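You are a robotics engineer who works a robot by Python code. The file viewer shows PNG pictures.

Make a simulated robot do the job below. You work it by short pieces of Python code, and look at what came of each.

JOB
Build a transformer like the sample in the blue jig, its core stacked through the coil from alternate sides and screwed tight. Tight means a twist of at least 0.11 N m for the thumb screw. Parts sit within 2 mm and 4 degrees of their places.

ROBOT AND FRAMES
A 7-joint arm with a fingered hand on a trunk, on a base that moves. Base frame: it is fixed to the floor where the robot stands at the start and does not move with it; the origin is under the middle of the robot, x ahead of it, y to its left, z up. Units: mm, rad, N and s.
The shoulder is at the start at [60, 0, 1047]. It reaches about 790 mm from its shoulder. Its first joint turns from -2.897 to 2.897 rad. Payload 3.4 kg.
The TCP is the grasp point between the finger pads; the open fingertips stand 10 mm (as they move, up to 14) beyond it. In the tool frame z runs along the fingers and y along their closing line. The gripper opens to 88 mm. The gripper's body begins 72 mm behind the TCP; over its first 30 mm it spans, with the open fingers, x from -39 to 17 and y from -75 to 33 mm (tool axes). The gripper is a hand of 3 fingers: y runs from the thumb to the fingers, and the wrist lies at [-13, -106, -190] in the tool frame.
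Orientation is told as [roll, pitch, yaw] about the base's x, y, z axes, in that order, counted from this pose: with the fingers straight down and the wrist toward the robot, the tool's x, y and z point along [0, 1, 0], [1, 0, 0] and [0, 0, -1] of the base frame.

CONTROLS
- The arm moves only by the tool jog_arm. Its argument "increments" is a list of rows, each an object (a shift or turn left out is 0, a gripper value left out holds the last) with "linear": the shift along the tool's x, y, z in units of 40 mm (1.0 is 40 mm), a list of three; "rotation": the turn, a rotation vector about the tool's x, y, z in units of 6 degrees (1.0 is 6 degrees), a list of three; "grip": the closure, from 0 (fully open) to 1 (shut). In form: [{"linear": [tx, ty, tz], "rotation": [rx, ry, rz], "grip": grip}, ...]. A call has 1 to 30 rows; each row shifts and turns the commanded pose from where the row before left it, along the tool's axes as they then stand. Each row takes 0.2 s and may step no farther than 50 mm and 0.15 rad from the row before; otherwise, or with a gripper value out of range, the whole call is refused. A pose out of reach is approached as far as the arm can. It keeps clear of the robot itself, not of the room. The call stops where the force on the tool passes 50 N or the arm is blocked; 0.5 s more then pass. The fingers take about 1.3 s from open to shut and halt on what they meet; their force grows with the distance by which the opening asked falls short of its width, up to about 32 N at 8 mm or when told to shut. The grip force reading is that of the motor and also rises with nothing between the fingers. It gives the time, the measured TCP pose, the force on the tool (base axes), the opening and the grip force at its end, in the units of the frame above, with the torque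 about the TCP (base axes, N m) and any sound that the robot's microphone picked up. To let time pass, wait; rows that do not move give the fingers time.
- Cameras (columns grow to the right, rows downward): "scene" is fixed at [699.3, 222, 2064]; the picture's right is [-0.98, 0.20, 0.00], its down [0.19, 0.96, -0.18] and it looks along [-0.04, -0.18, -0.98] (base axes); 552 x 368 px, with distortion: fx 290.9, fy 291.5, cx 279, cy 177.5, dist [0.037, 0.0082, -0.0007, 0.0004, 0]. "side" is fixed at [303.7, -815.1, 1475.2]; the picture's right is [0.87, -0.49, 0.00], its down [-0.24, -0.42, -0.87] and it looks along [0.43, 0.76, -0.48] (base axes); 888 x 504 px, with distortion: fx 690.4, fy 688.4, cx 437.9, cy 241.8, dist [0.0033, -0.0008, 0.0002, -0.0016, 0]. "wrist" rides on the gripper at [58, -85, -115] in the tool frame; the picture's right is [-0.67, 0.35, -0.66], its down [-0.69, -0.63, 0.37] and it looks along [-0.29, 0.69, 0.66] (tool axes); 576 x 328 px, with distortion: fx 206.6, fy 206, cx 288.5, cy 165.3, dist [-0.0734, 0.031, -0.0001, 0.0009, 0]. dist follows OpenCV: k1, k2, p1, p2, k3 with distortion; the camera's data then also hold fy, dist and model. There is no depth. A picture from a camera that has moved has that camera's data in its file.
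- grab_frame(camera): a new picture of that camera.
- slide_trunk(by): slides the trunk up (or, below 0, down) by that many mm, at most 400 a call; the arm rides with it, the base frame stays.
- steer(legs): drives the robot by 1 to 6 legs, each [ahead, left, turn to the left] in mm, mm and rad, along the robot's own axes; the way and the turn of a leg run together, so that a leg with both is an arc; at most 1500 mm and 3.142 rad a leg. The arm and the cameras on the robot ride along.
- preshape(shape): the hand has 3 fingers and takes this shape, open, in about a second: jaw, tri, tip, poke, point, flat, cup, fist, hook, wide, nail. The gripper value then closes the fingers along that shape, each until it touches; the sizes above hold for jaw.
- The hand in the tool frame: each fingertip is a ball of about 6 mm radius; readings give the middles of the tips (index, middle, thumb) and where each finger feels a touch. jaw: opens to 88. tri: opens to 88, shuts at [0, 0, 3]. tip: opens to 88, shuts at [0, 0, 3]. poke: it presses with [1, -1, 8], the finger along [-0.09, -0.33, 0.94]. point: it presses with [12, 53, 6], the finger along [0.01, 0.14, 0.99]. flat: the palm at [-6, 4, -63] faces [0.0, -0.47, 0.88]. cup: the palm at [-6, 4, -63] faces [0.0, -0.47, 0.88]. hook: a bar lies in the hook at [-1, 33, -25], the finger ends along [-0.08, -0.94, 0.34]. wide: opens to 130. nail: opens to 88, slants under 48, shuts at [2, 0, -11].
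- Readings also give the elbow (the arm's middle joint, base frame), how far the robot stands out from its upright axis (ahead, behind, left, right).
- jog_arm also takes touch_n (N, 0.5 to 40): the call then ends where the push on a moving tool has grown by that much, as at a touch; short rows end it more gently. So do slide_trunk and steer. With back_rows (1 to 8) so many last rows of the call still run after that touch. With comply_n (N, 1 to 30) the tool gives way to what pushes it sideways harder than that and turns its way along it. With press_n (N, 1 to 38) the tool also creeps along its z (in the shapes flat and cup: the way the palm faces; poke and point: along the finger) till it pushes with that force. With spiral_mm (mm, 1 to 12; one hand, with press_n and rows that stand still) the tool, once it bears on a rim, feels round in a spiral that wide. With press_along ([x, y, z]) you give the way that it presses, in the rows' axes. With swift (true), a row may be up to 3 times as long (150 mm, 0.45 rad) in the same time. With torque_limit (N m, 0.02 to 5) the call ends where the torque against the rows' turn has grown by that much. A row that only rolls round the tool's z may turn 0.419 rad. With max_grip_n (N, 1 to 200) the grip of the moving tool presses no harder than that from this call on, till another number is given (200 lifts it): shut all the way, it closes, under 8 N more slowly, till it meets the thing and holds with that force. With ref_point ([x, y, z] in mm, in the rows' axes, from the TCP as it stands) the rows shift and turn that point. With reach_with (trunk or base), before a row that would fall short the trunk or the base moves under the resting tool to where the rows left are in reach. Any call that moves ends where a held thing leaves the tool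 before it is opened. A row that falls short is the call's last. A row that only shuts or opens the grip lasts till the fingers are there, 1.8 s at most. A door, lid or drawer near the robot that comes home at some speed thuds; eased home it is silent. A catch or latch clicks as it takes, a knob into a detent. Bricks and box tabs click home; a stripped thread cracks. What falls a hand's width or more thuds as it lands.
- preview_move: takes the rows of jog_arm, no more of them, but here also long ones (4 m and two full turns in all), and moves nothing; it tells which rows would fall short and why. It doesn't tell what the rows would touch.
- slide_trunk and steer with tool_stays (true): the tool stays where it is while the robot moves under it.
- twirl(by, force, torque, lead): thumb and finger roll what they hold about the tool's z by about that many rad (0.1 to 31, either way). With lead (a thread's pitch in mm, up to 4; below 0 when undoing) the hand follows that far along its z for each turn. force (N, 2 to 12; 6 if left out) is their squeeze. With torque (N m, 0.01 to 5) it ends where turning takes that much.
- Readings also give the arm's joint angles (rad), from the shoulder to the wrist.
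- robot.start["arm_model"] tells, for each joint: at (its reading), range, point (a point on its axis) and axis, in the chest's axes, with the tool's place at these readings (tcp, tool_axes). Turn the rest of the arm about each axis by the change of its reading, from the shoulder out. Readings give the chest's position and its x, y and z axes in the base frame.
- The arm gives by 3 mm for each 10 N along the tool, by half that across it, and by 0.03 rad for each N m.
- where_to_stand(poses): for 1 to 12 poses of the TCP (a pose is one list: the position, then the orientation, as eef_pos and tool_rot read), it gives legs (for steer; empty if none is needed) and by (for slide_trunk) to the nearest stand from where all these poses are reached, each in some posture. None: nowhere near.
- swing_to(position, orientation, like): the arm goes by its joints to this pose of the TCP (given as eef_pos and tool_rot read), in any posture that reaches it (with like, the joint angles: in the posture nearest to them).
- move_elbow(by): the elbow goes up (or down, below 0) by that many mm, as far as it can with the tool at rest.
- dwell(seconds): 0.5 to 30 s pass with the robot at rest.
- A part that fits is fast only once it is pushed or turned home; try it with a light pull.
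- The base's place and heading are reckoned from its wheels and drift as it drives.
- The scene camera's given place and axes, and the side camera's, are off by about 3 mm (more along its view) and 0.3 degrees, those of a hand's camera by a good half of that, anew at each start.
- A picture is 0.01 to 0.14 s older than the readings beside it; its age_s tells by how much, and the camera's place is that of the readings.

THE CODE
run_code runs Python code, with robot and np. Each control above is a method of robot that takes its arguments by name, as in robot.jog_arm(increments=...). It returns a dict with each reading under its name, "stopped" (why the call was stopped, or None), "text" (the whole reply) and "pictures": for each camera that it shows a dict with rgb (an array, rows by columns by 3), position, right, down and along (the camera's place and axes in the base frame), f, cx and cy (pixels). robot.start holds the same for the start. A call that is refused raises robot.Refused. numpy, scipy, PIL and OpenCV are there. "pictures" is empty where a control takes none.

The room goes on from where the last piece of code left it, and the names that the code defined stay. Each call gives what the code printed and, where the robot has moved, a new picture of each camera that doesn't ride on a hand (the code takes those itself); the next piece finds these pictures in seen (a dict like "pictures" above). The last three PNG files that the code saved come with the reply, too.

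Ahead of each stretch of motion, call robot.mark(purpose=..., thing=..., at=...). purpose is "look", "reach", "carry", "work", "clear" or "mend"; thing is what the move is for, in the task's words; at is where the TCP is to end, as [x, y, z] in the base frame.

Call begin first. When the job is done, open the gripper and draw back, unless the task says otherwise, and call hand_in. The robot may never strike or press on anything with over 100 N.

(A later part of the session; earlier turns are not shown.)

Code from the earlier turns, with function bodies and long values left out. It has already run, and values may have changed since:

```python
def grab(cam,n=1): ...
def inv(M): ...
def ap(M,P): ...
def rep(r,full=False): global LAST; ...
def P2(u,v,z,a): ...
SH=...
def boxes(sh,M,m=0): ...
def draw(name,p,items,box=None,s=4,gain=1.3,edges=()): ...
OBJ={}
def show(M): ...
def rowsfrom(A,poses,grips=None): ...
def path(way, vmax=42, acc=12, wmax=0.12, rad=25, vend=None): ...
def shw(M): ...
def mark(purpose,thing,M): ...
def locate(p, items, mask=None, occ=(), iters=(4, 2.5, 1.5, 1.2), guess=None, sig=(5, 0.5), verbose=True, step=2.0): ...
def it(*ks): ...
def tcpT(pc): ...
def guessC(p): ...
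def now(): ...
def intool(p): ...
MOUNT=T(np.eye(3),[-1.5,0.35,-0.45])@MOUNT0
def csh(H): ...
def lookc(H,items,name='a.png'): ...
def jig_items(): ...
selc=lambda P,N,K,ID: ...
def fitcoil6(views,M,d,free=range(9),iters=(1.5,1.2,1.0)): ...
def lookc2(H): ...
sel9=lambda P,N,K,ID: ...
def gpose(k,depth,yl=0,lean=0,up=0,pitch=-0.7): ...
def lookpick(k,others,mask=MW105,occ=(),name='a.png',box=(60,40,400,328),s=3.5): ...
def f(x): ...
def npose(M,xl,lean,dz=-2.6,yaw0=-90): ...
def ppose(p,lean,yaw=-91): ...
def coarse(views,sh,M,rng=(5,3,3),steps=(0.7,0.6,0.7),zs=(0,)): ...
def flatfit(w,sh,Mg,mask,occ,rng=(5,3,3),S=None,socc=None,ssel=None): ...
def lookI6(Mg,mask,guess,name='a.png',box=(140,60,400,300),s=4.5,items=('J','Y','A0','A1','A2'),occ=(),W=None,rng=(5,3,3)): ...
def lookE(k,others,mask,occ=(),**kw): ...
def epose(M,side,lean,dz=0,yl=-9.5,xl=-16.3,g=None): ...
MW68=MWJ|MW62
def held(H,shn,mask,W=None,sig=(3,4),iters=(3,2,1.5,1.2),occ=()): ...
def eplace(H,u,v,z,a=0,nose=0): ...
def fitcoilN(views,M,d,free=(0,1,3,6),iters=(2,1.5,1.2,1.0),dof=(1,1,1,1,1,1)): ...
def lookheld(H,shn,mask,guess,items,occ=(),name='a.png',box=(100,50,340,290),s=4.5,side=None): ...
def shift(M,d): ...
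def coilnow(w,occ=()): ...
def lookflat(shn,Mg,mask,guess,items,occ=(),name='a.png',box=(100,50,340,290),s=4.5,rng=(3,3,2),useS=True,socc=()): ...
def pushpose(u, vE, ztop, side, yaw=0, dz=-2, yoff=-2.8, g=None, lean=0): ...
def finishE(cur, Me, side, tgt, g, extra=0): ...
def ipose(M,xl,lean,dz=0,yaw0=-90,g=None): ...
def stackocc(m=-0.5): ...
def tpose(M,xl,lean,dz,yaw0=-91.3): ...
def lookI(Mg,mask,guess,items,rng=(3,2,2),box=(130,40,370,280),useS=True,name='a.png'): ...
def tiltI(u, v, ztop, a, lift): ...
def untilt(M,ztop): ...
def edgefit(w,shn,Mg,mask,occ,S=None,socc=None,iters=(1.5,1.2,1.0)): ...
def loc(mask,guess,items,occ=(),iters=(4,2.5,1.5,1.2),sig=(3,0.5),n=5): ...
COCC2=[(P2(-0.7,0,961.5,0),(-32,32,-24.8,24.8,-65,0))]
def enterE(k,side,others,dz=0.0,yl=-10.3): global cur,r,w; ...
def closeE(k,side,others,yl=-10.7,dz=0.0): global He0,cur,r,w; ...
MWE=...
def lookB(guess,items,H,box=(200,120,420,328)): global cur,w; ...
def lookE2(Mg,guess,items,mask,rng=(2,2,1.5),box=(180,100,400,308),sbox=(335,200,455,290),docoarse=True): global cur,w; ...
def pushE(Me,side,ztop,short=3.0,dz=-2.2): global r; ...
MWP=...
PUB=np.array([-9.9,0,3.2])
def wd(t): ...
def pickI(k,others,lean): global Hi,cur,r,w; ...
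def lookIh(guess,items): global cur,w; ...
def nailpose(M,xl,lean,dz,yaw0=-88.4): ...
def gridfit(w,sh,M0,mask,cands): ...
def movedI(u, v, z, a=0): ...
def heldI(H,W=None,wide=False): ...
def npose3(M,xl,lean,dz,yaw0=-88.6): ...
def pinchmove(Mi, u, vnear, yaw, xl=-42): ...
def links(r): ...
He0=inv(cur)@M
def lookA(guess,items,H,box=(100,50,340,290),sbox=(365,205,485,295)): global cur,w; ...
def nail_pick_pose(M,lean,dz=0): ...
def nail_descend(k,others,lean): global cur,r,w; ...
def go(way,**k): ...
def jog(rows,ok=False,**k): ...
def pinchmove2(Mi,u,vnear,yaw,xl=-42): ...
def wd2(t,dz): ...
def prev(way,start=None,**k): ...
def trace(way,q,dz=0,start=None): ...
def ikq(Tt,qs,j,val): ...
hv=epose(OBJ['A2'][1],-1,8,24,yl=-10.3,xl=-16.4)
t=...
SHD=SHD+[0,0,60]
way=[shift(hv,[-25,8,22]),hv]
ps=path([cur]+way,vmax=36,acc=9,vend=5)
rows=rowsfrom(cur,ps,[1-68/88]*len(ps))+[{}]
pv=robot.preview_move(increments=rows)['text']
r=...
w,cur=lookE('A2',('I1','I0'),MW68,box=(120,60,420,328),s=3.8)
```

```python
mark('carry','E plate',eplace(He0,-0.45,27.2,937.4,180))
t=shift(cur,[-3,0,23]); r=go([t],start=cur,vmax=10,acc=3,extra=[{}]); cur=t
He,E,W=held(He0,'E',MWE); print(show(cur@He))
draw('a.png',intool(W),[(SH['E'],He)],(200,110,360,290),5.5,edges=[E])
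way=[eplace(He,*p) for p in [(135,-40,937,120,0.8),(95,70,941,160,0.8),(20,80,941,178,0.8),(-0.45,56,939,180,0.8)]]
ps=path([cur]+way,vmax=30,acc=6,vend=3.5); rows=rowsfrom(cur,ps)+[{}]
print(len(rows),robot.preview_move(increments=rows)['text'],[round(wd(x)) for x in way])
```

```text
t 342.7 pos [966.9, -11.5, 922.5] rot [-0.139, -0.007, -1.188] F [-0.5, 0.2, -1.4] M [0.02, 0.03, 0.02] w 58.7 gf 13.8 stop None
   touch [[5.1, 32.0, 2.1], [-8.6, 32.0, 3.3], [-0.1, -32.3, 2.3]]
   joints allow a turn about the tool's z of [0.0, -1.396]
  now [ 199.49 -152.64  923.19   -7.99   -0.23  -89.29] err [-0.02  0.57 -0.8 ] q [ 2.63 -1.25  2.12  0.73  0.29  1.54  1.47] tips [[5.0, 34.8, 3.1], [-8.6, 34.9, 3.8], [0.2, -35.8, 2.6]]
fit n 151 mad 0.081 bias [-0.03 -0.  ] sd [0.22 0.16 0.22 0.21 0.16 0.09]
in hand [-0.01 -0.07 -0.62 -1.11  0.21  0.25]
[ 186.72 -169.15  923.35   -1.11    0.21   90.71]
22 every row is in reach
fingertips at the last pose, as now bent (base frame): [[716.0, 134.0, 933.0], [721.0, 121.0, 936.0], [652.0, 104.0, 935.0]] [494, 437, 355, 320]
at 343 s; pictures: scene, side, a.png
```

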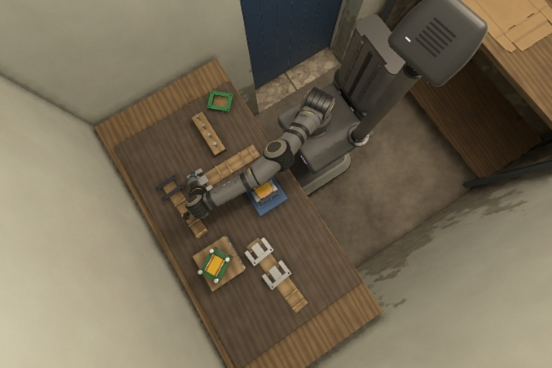

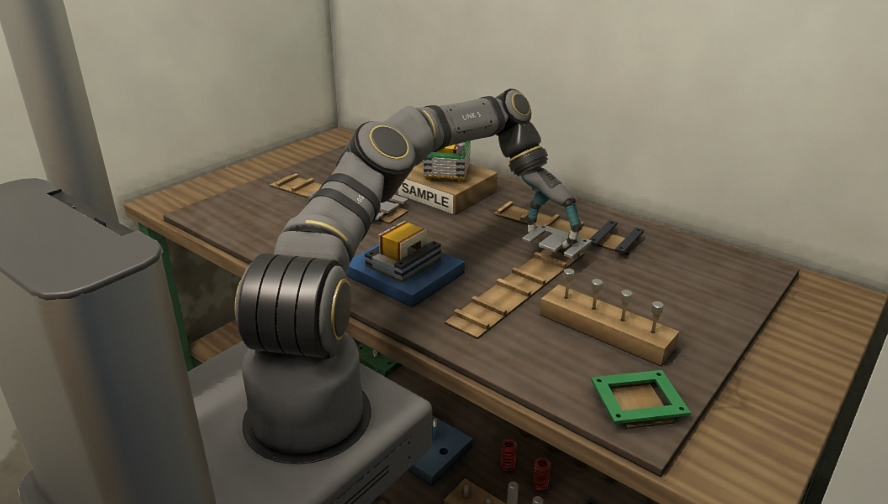

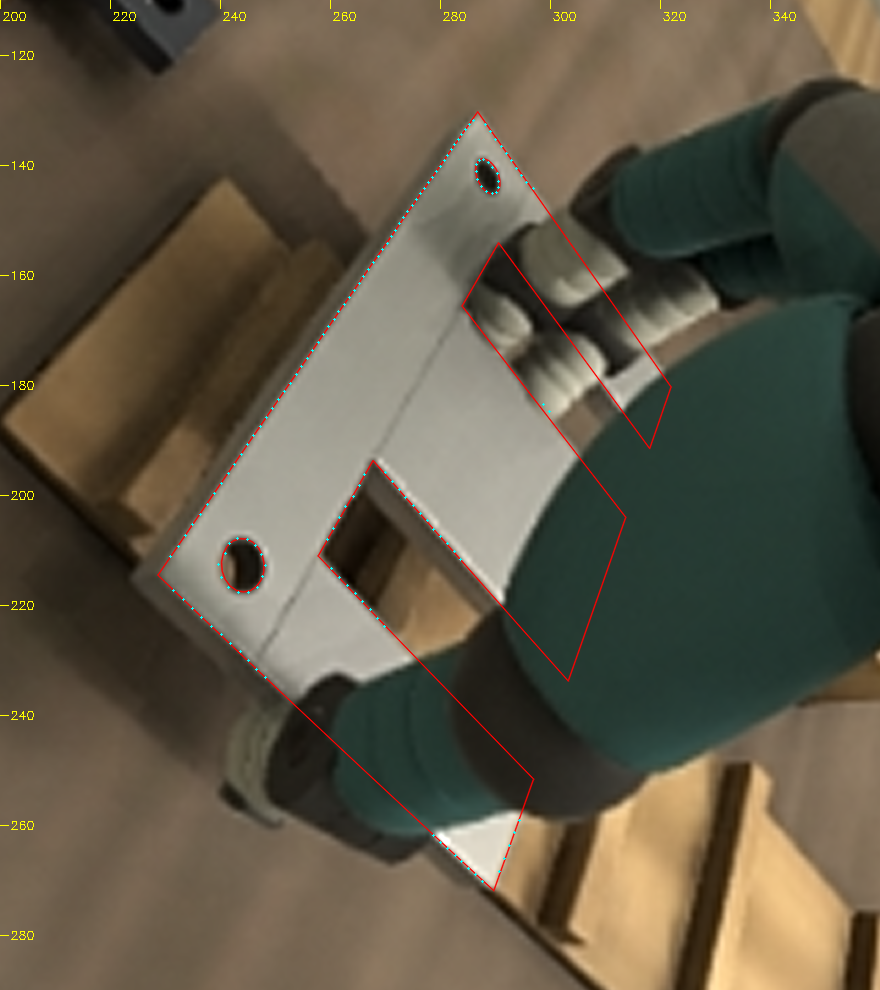

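```python
r=jog(rows); print(r['joint angles']); cur=way[-1]
ITB=('J','A1','I3','I2')
W=grab('wrist',5); g=guessC(W); print('guess',shw(g@inv(MOUNT)))
w,Es=locate(W,it(*ITB),MWE,occ=COCC2+stackocc()+boxes(SH['E'],cur@He,2.5),guess=g,sig=(3,0.4),iters=(5,3,2,1.5,1.2)); c=tcpT(w); print(shw(c))
He=lookB(c,ITB,He,box=(130,90,400,328))
```

```text
t 347.3 pos [684.0, 117.9, 936.9] rot [-0.175, 0.0, 0.37] F [-0.2, 0.0, -1.5] M [-0.05, 0.0, 0.02] w 56.8 gf 14.1 stop None
   touch [[5.2, 31.7, 3.2], [-9.1, 31.7, 2.7], [0.0, -31.7, 1.6]]
   joints allow a turn about the tool's z of [0.0, -0.524]
[1.086, -0.422, 1.805, 2.189, -0.318, 0.513, 1.016]
guess [-17.16  68.64 938.89 -10.3    0.23  -0.19]
locate n 135 mad 0.063 bias [-0.06  0.15] dpos [3.28 1.75 0.52] drot [ 0.23  0.01 -0.15]
[-14.1   70.6  939.09 -10.07   0.24  -0.34]
locate n 135 mad 0.06 bias [-0.05  0.15] dpos [0.09 0.02 0.06] drot [ 0.01  0.03 -0.01]
tcp [-14.09  70.61 939.09 -10.07   0.27  -0.35] E [   1.92   57.79  939.06    1.48   -0.78 -179.9 ] slip [-0.31 -0.26  0.27  0.56 -0.53  0.4 ]
fitmulti [(207, 0.158)] bias [ 0.   -0.34]
side [  2.51  58.5  939.03   1.49  -0.77 179.8 ]
coil [ -0.34  -0.29 960.79   0.65  -0.41  -0.07]
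at 347 s; pictures: scene, side, a.png, b.png
```

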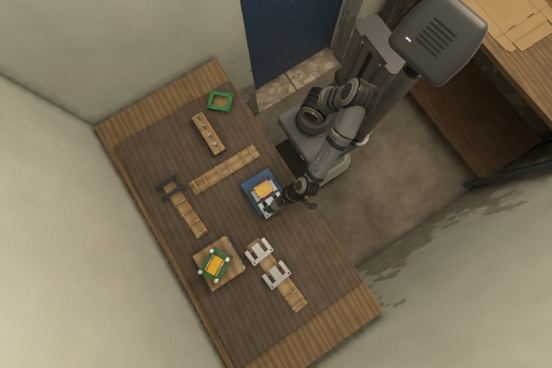

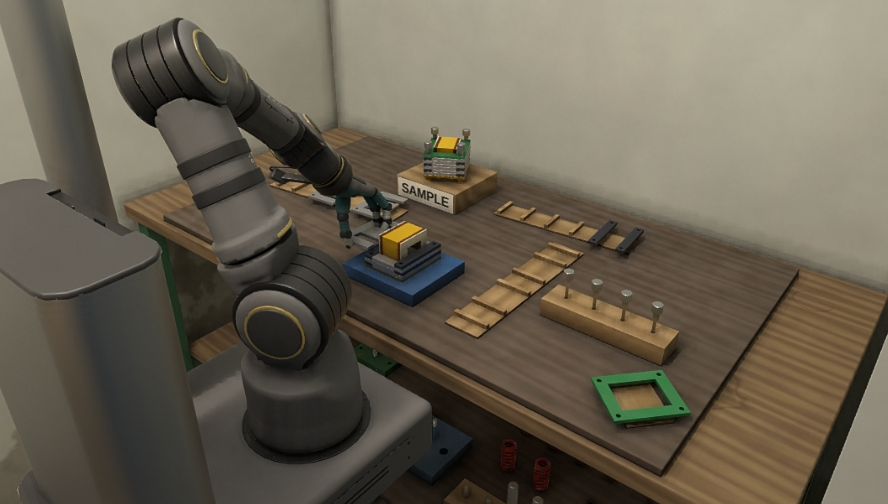

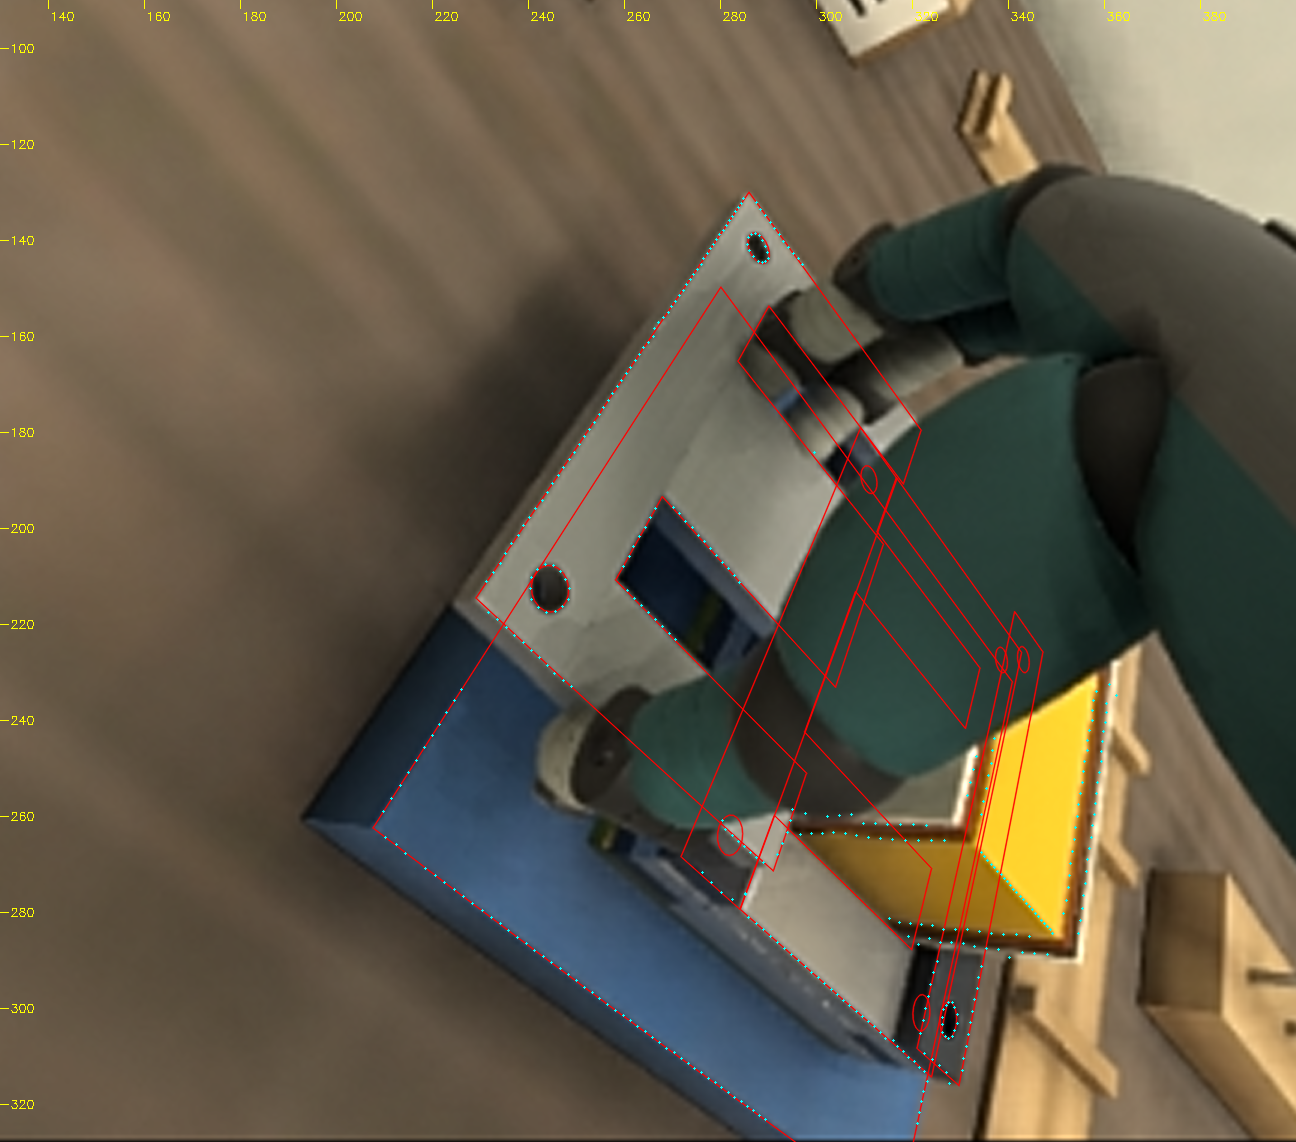

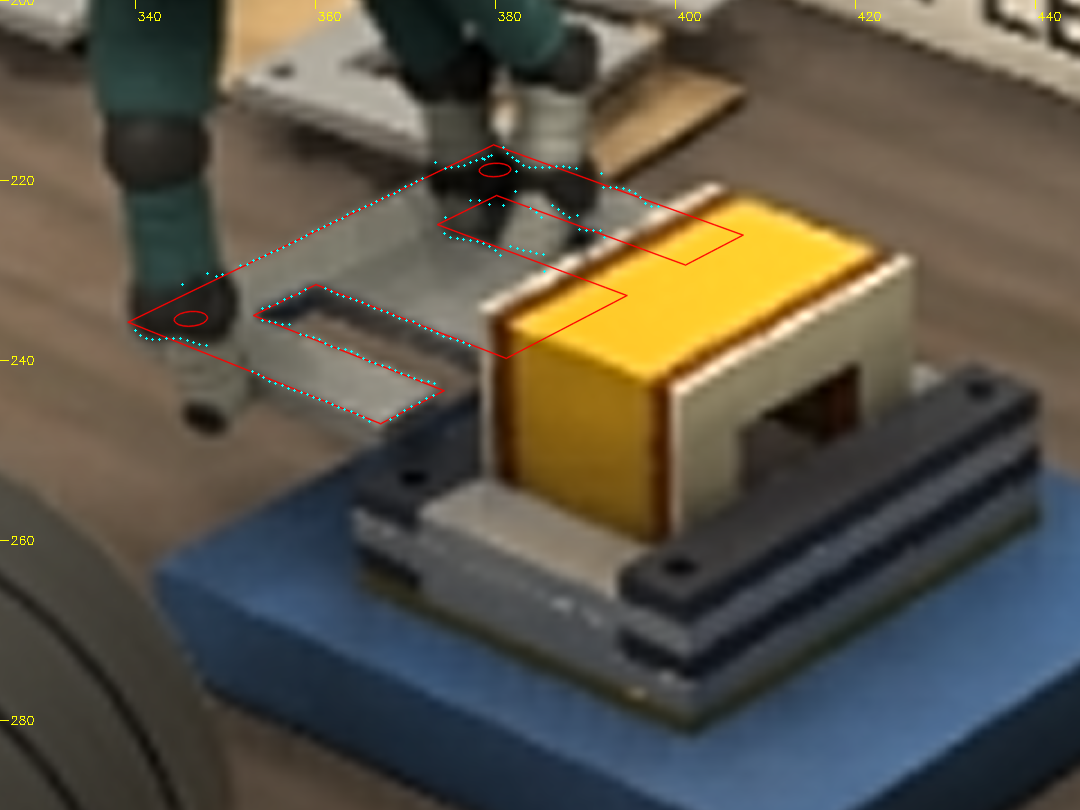

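```python
t=eplace(He,-0.6,50.2,938.1,180,0.8)
r=go([t],start=cur,vmax=3,acc=1.5,extra=[{}])
He=lookB(t,ITB,He,box=(190,120,400,328))
```

```text
t 348.9 pos [685.0, 109.1, 936.9] rot [-0.166, -0.013, 0.37] F [-0.6, -0.1, -2.7] M [0.0, 0.04, 0.0] w 56.8 gf 14.0 stop None
   touch [[4.9, 32.7, 3.4], [-8.8, 31.4, 3.1], [-0.2, -32.1, 2.1]]
   joints allow a turn about the tool's z of [0.0, -0.524]
  now [-17.52  62.67 937.53  -9.47  -0.68  -0.31] err [-0.93 -0.38 -0.54] q [ 1.02 -0.42  1.74  2.24 -0.34  0.48  1.04] tips [[5.0, 34.8, 3.1], [-8.6, 34.9, 3.8], [-1.5, -37.0, 2.4]]
locate n 143 mad 0.055 bias [-0.05  0.18] dpos [-0.11 -0.42  0.26] drot [ 0.02 -0.06  0.1 ]
tcp [-16.47  62.83 938.38  -9.35  -0.56  -0.36] E [  -0.48   50.01  938.44    0.79    0.03 -179.91] slip [ 0.03 -0.    0.02  0.02 -0.03 -0.01]
fitmulti [(189, 0.161)] bias [ 0.03 -0.37]
side [ -0.36  50.25 938.44   0.79   0.03 179.9 ]
coil [ -0.24  -0.29 960.79   0.65  -0.41  -0.07]
at 349 s; pictures: scene, side, a.png, b.png
```

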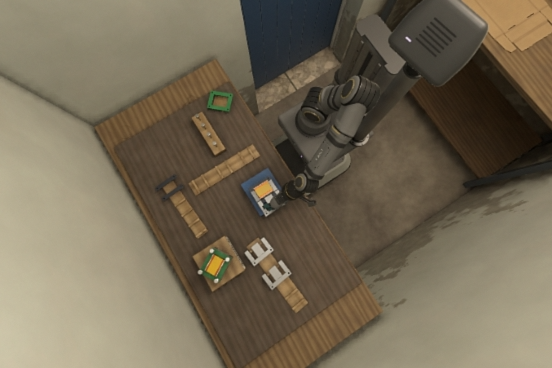

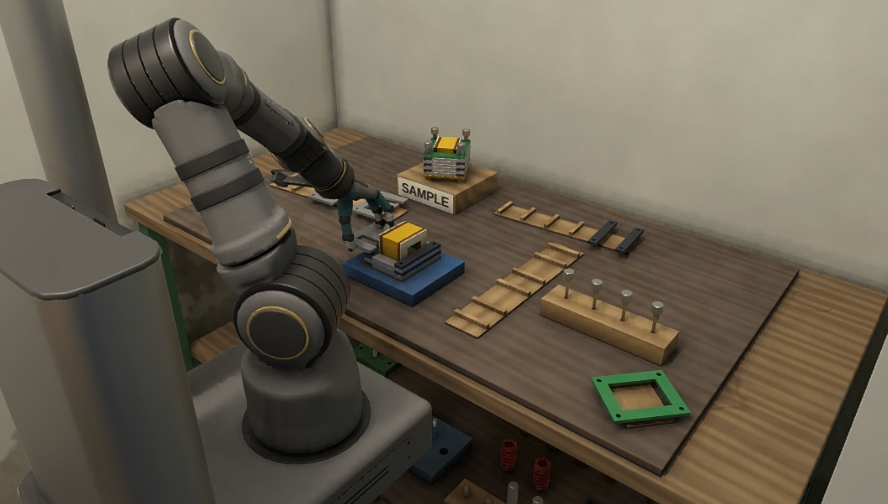

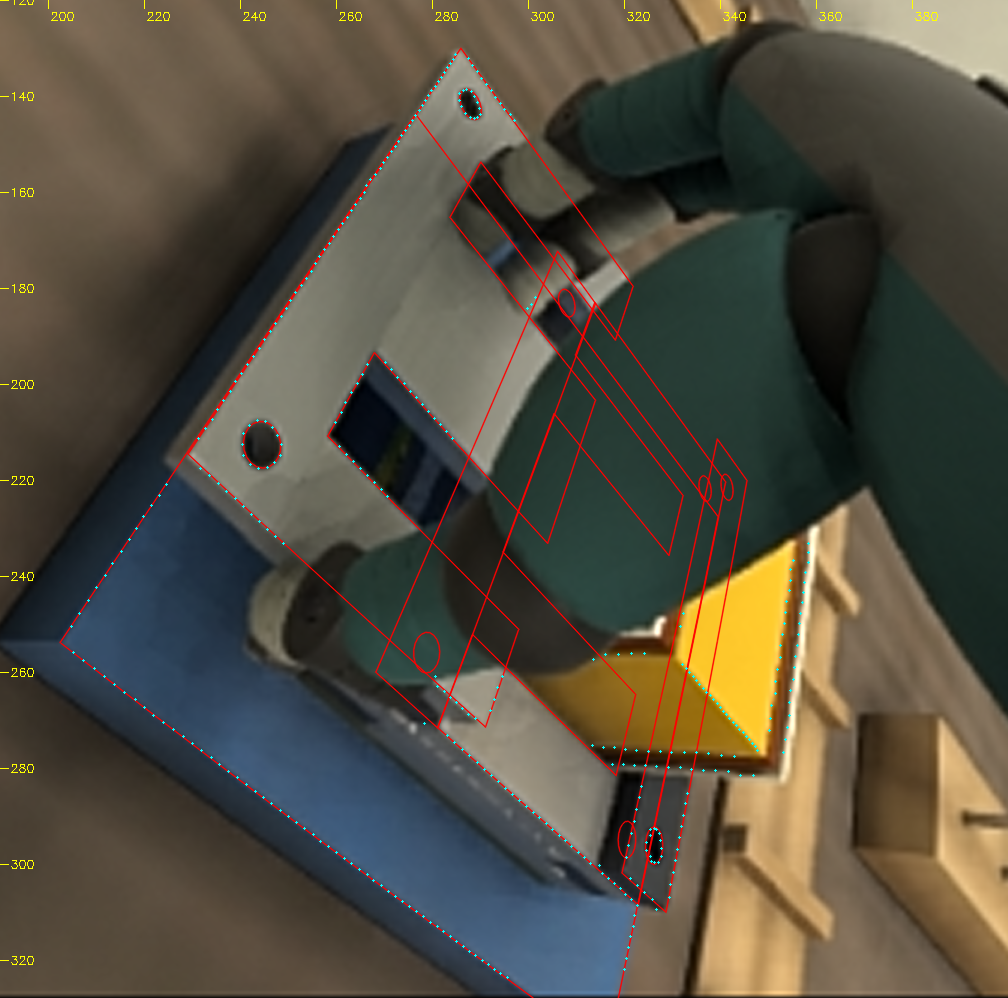

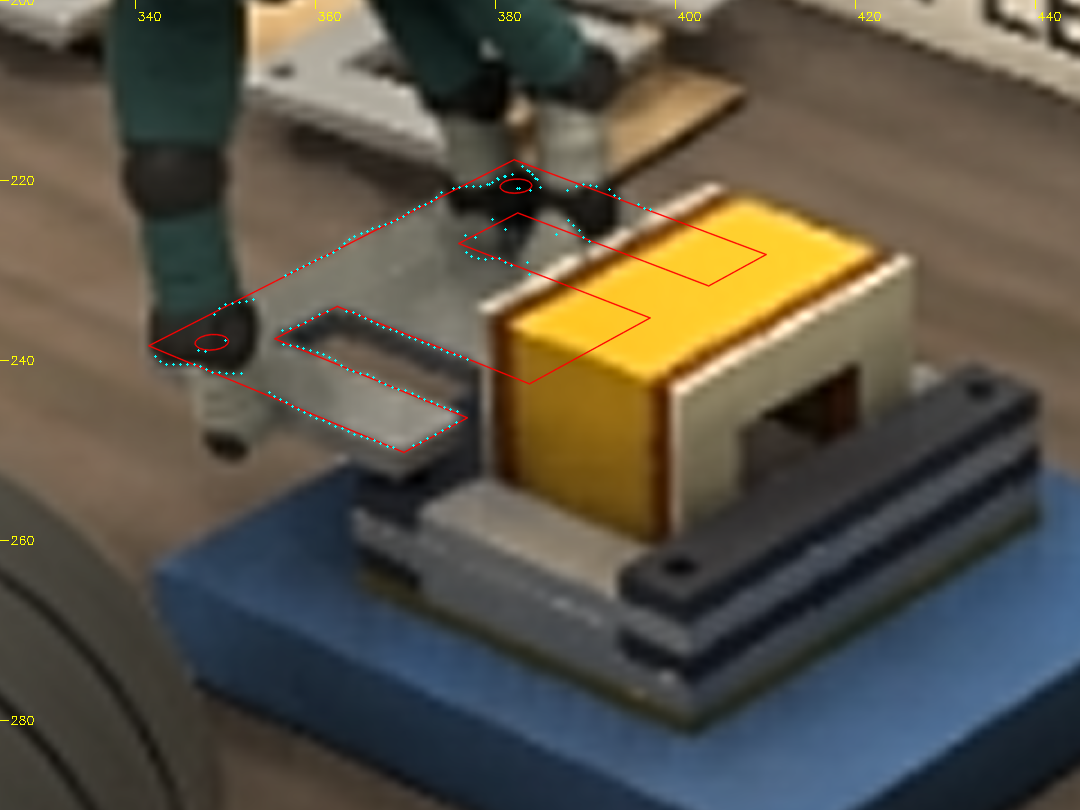

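```python
t=eplace(He,-0.45,27.2,937.6,180,0.8)
r=go([t],start=cur,vmax=4,acc=1.5,extra=[{}],kw={'touch_n':2.2})
g=t if not r['stopped'] else now()
He=lookB(g,ITB,He,box=(190,120,400,328))
```

```text
t 351.5 pos [693.7, 88.6, 935.0] rot [-0.166, -0.014, 0.371] F [0.0, 1.2, -2.1] M [-0.02, 0.07, 0.02] w 59.1 gf 14.1 stop None
   touch [[3.9, 31.6, 4.3], [-9.2, 31.6, 2.1], [0.0, -31.8, 3.7]]
   joints allow a turn about the tool's z of [0.0, -0.349]
  now [-14.68  40.54 938.36  -9.49  -0.52  -0.21] err [1.74 0.5  0.82] q [ 0.95 -0.39  1.63  2.3  -0.38  0.43  1.02] tips [[5.0, 34.9, 4.3], [-8.6, 34.9, 3.8], [0.1, -35.4, 2.8]]
locate n 196 mad 0.078 bias [-0.02  0.14] dpos [ 0.21 -0.18 -1.2 ] drot [-0.16 -0.07  0.06]
tcp [-15.99  39.66 936.67  -9.52  -0.61  -0.39] E [ -0.24  26.74 936.56   1.15   0.15 179.79] slip [ 0.23  0.09 -0.23  0.19  0.07 -0.27]
fitmulti [(130, 0.156)] bias [ 0.03 -0.3 ]
side [  0.31  27.91 936.54   1.15   0.15 179.62]
coil [ -0.79  -0.95 960.78   0.65  -0.41  -0.07]
at 352 s; pictures: scene, side, a.png, b.png
```

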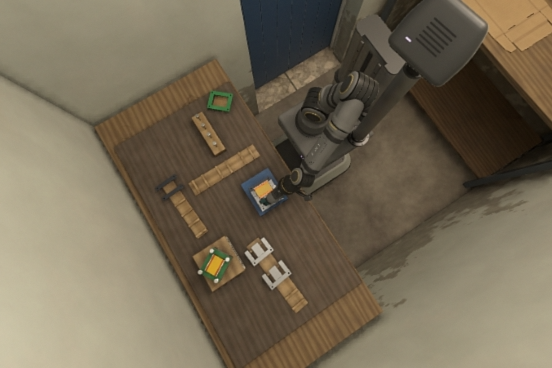

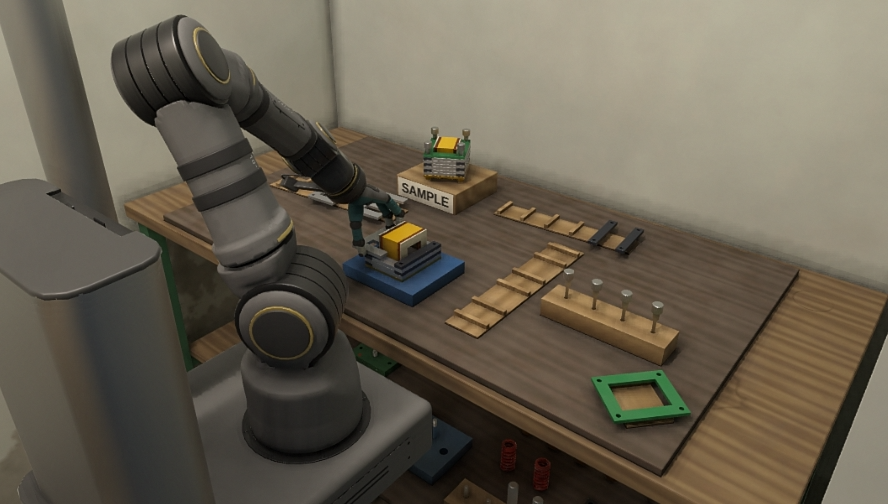

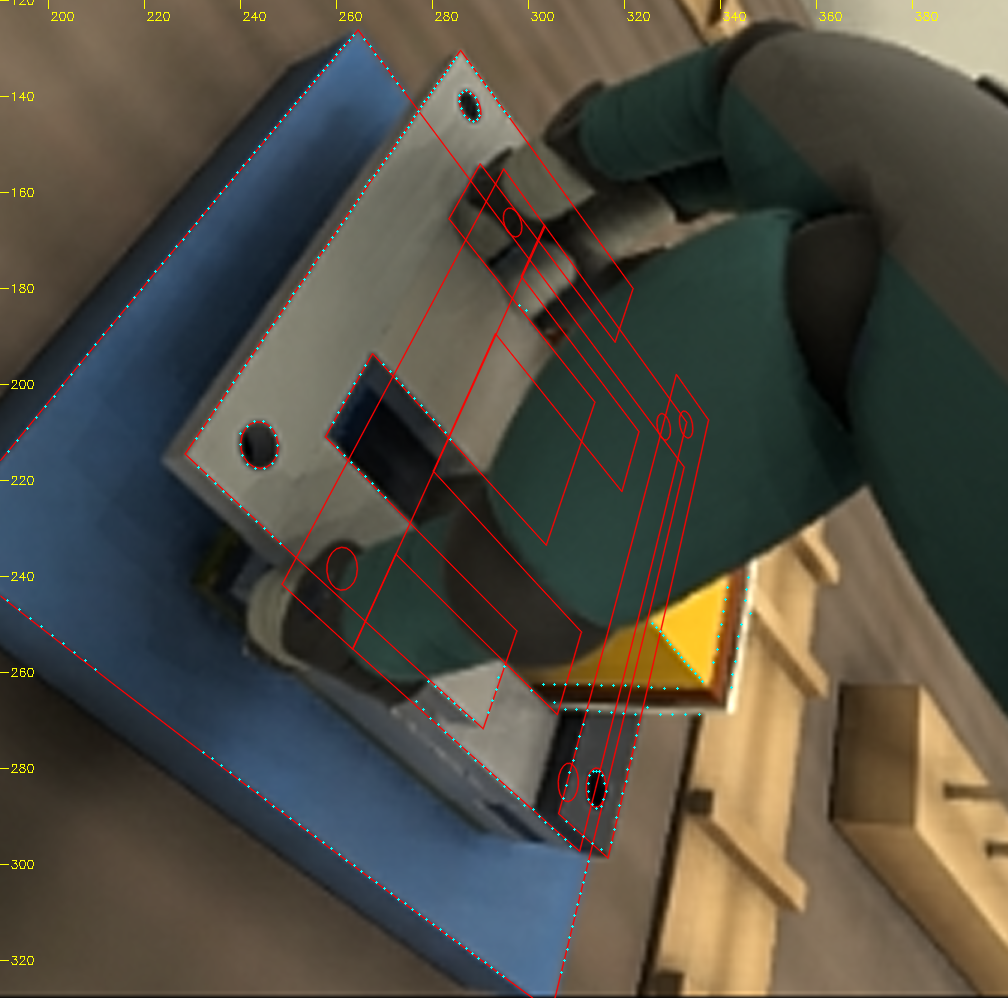

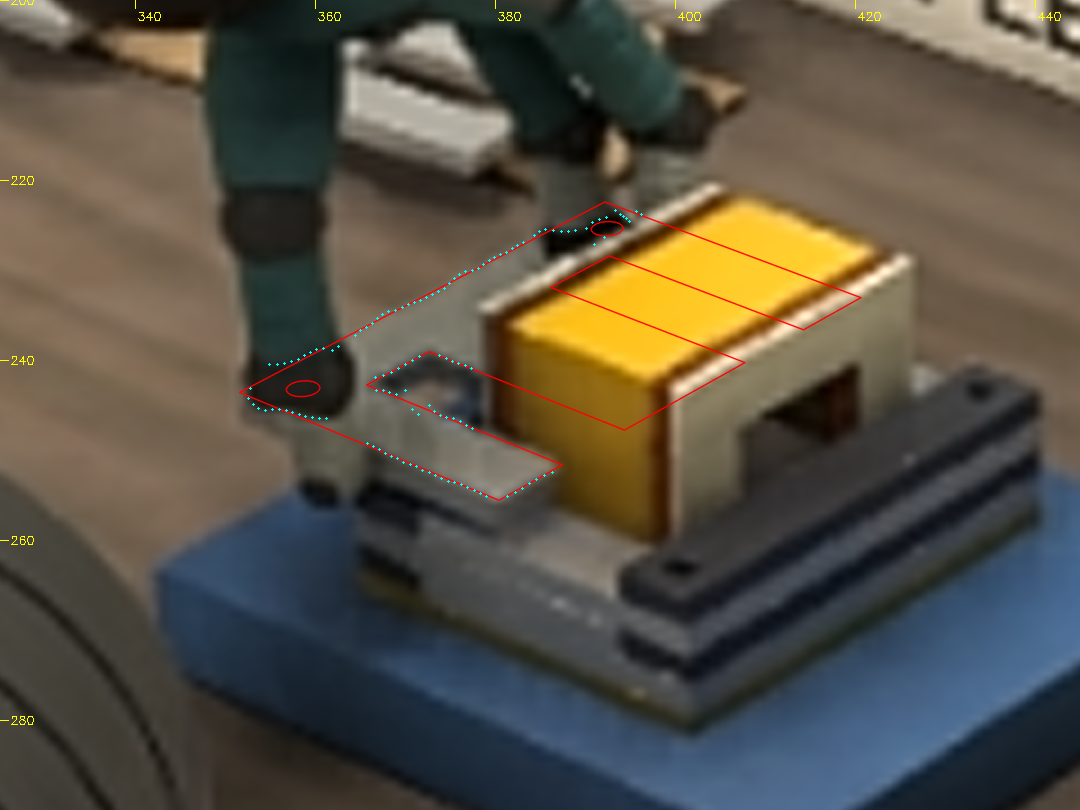

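```python
mark('clear','E plate',shift(cur,[0,2,14]))
t1=shift(cur,[0,0,0.8]); t2=shift(cur,[0,1.5,14])
rows=rowsfrom(cur,[t1])+[{'grip':1-67.5/88},{}]+rowsfrom(t1,path([t1,shift(t1,[0,0,6]),t2],vmax=6,acc=2,rad=2))+[{}]
r=jog(rows,ok=True)
if r['stopped']: print(r['text'])
else:
    Me=lookE2(P2(-0.2,27.2,933.75,180),t2,('J','A1','I2'),MW68)
```

```text
t 354.2 pos [693.8, 89.5, 948.6] rot [-0.166, -0.013, 0.371] F [-0.6, -0.1, -0.3] M [0.0, -0.03, 0.01] w 66.9 gf 0.1 stop None
   joints allow a turn about the tool's z of [0.175, -0.349]
locate n 190 mad 0.091 bias [-0.02  0.06] dpos [-0.34 -1.02 -0.47] drot [-0.03 -0.04 -0.03]
tcp [-16.32  40.03 950.29  -9.56  -0.64  -0.42]
fitmulti [(176, 0.103), (133, 0.107)] bias [-0.09 -0.03  0.1  -0.13]
E [  -0.64   25.84  933.75    0.      0.   -179.9 ] 6dof [  -0.7    25.86  933.69   -0.2    -0.24 -179.97]
at 354 s; pictures: scene, side, a.png, b.png
```

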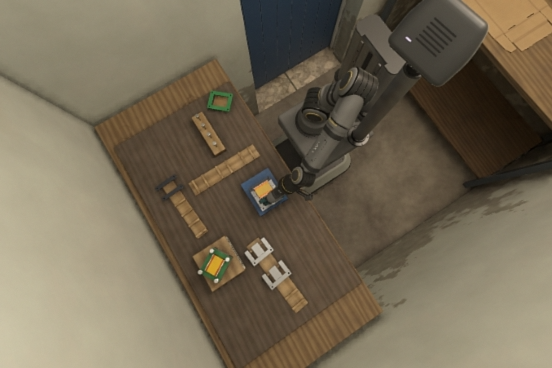

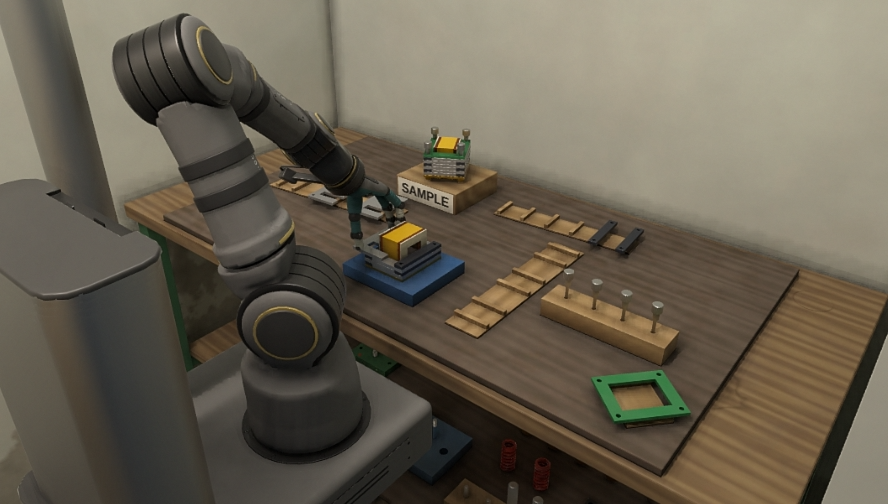

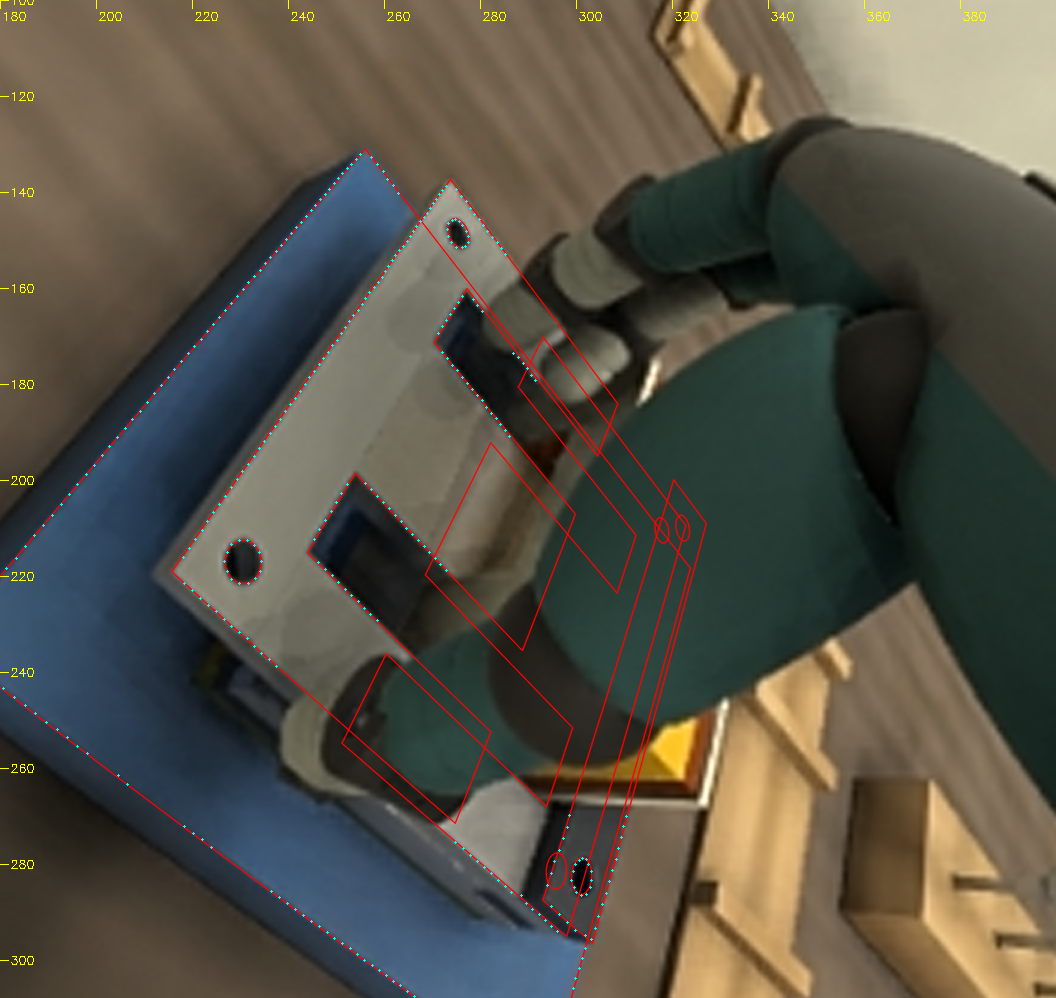

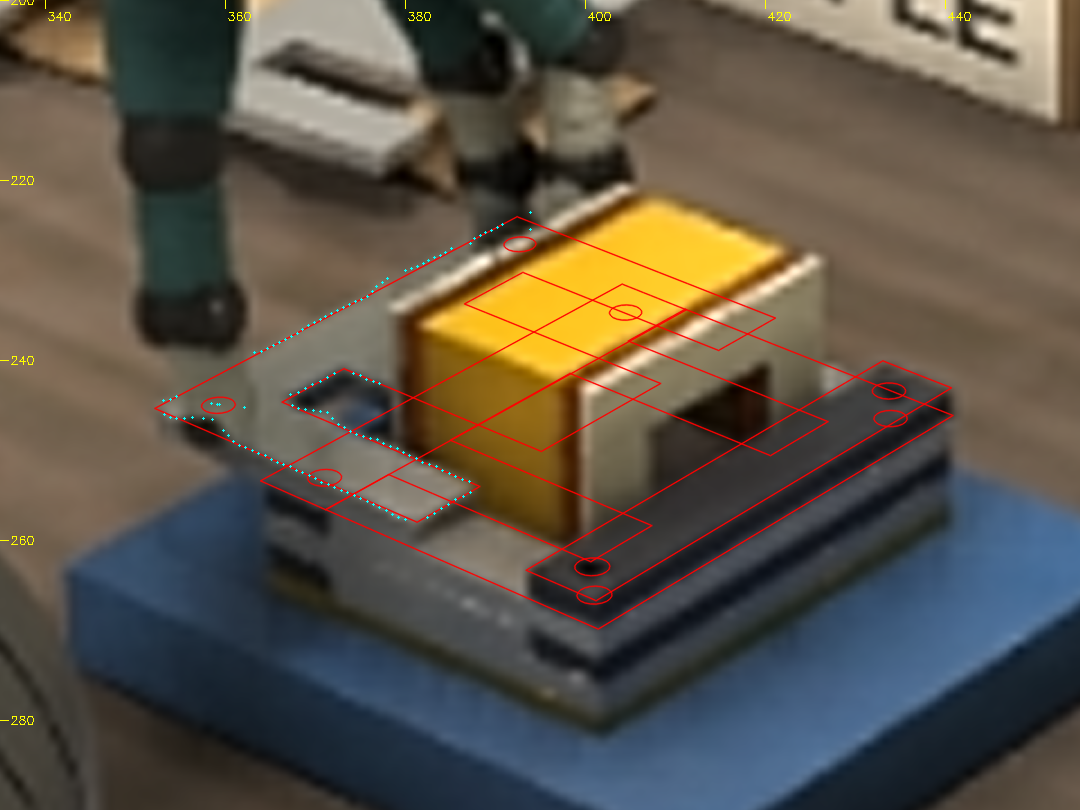

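```python
b3=pushE(Me,-1,933.75)
if b3 is not None:
    Me=lookE2(P2(-0.6,3.3,933.75,180),b3,('J','A1','I2'),MWP); print('tips',ap(cur,np.array(r['fingertips'])),ap(cur,PUB),r['touch'])
```

```text
t 358.0 pos [702.3, 105.4, 934.1] rot [0.003, -0.001, 0.506] F [-0.6, 1.2, -0.4] M [0.01, -0.02, 0.03] w 50.6 gf 0.0 stop None
   touch [None, [-14.3, 31.2, 3.7], [-7.3, -32.6, 0.8]]
   joints allow a turn about the tool's z of [3.142, -4.014]
locate n 105 mad 0.058 bias [-0.03  0.07] dpos [-0.87  1.95 -2.07] drot [-0.6  -0.43  0.04]
tcp [ -1.68  53.96 933.86  -0.65  -0.35   7.44]
fitmulti [(97, 0.107), (114, 0.124)] bias [-0.08 -0.01  0.07  0.12]
E [  -1.12    4.74  933.75    0.      0.   -179.85] 6dof [  -0.99    4.7   933.79   -0.02    0.47 -179.81]
tips [[ 28.35  62.78 930.09]
 [ 30.04  48.29 931.26]
 [-33.85  49.42 930.86]] [ -0.38  44.11 930.77] [None, [-14.3, 31.2, 3.7], [-7.3, -32.6, 0.8]]
at 358 s; pictures: scene, side, a.png, b.png
```

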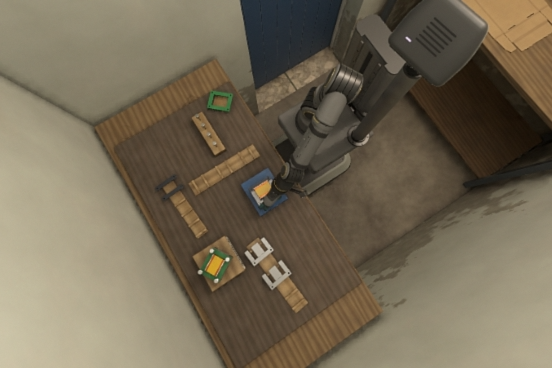

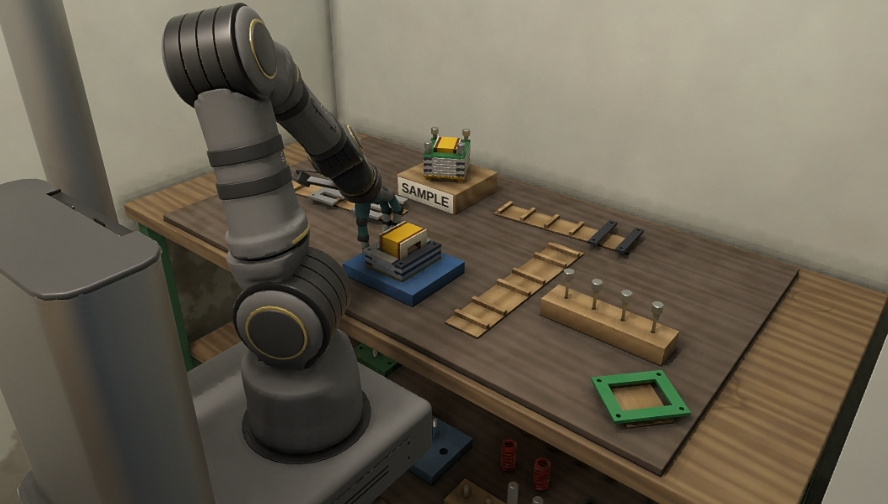

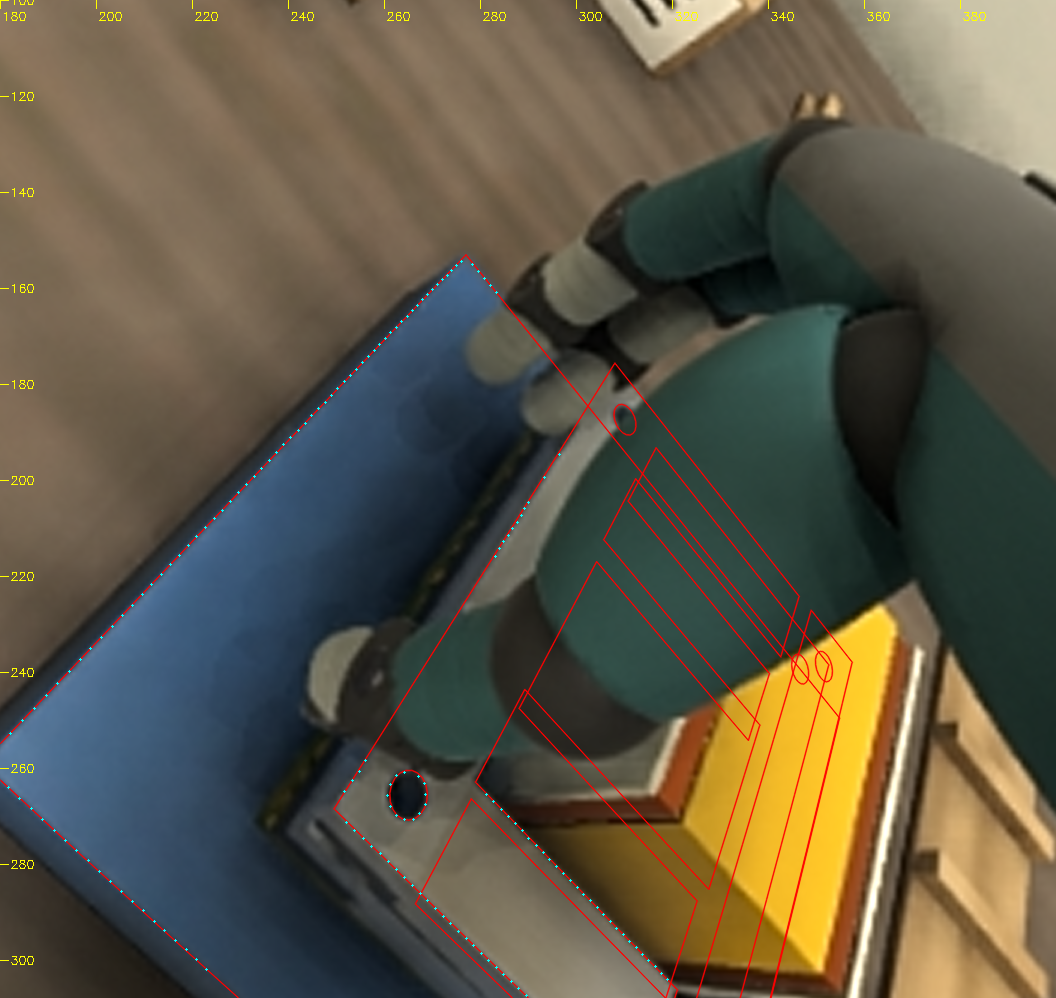

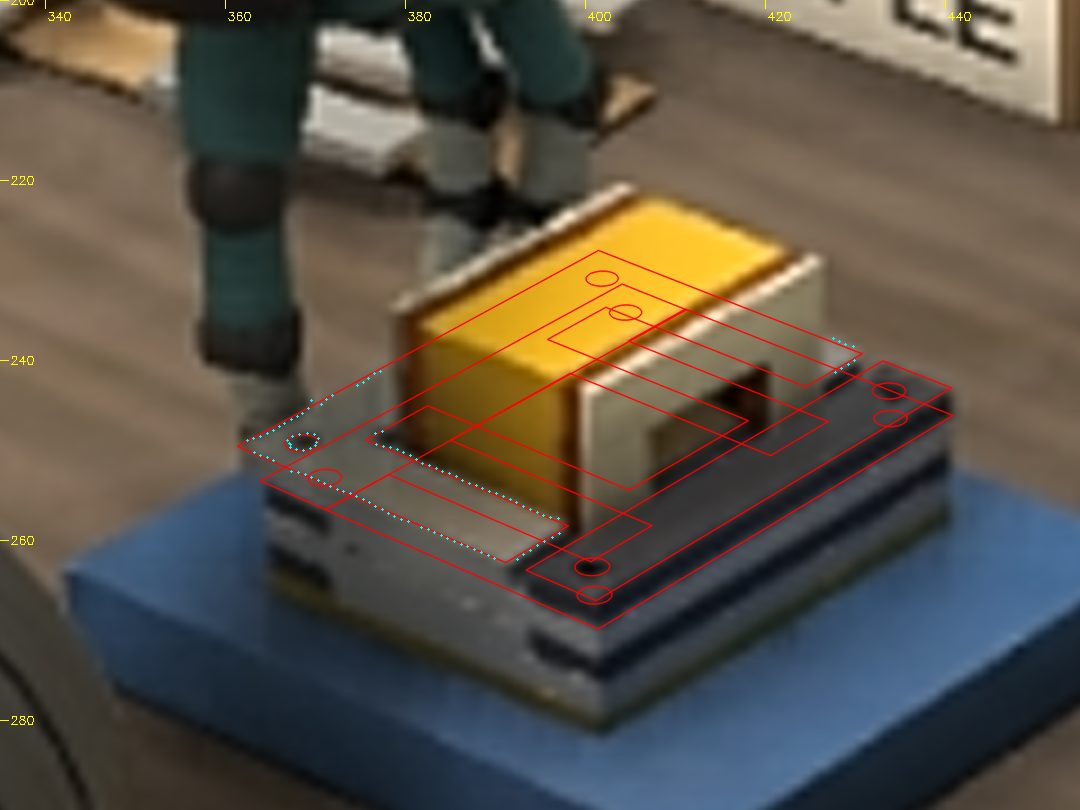

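```python
tE=P2(-0.4,1.2,933.75,180)
t=shift(finishE(cur,Me,-1,tE,PUB),[0,0,0.7]); print(t[:3,3]-cur[:3,3])
r=go([t],start=cur,vmax=1.5,acc=1,extra=[{}])
Me=lookE2(tE,t,('J','A1','I2'),MWP,rng=(1.5,1.5,1)); print('tips',ap(cur,np.array(r['fingertips'])),ap(cur,PUB),r.get('touch'))
```

```text
[ 0.85 -3.54  0.7 ]
t 359.3 pos [703.6, 102.2, 933.7] rot [0.003, 0.0, 0.506] F [-0.6, 0.1, -0.5] M [0.0, 0.01, 0.0] w 50.7 gf 0.1 stop None
   touch [None, None, [-6.0, -33.3, 1.9]]
   joints allow a turn about the tool's z of [3.142, -4.014]
  now [ -0.83  50.46 935.48   0.15   0.21   7.34] err [0.01 0.04 0.92] q [ 1.03 -0.2   1.61  2.33 -0.4   0.24  0.87] tips [[4.9, 30.9, 3.9], [-9.7, 30.7, 2.9], [-0.3, -32.5, 2.8]]
locate n 115 mad 0.065 bias [0.27 0.21] dpos [-1.6   1.02 -1.28] drot [-0.75 -0.55  0.23]
tcp [ -1.16  50.32 934.79  -1.46  -0.8    7.53]
fitmulti [(103, 0.138), (101, 0.16)] bias [ 0.04 -0.19  0.15  0.07]
E [  -0.89    0.87  933.75    0.      0.   -179.93] 6dof [ -0.69   0.67 933.62   0.41   0.42 179.95]
tips [[ 28.9   59.13 931.2 ]
 [ 30.59  44.66 932.57]
 [-33.29  45.7  931.55]] [  0.19  40.43 931.85] [None, None, [-6.0, -33.3, 1.9]]
at 359 s; pictures: scene, side, a.png, b.png
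```

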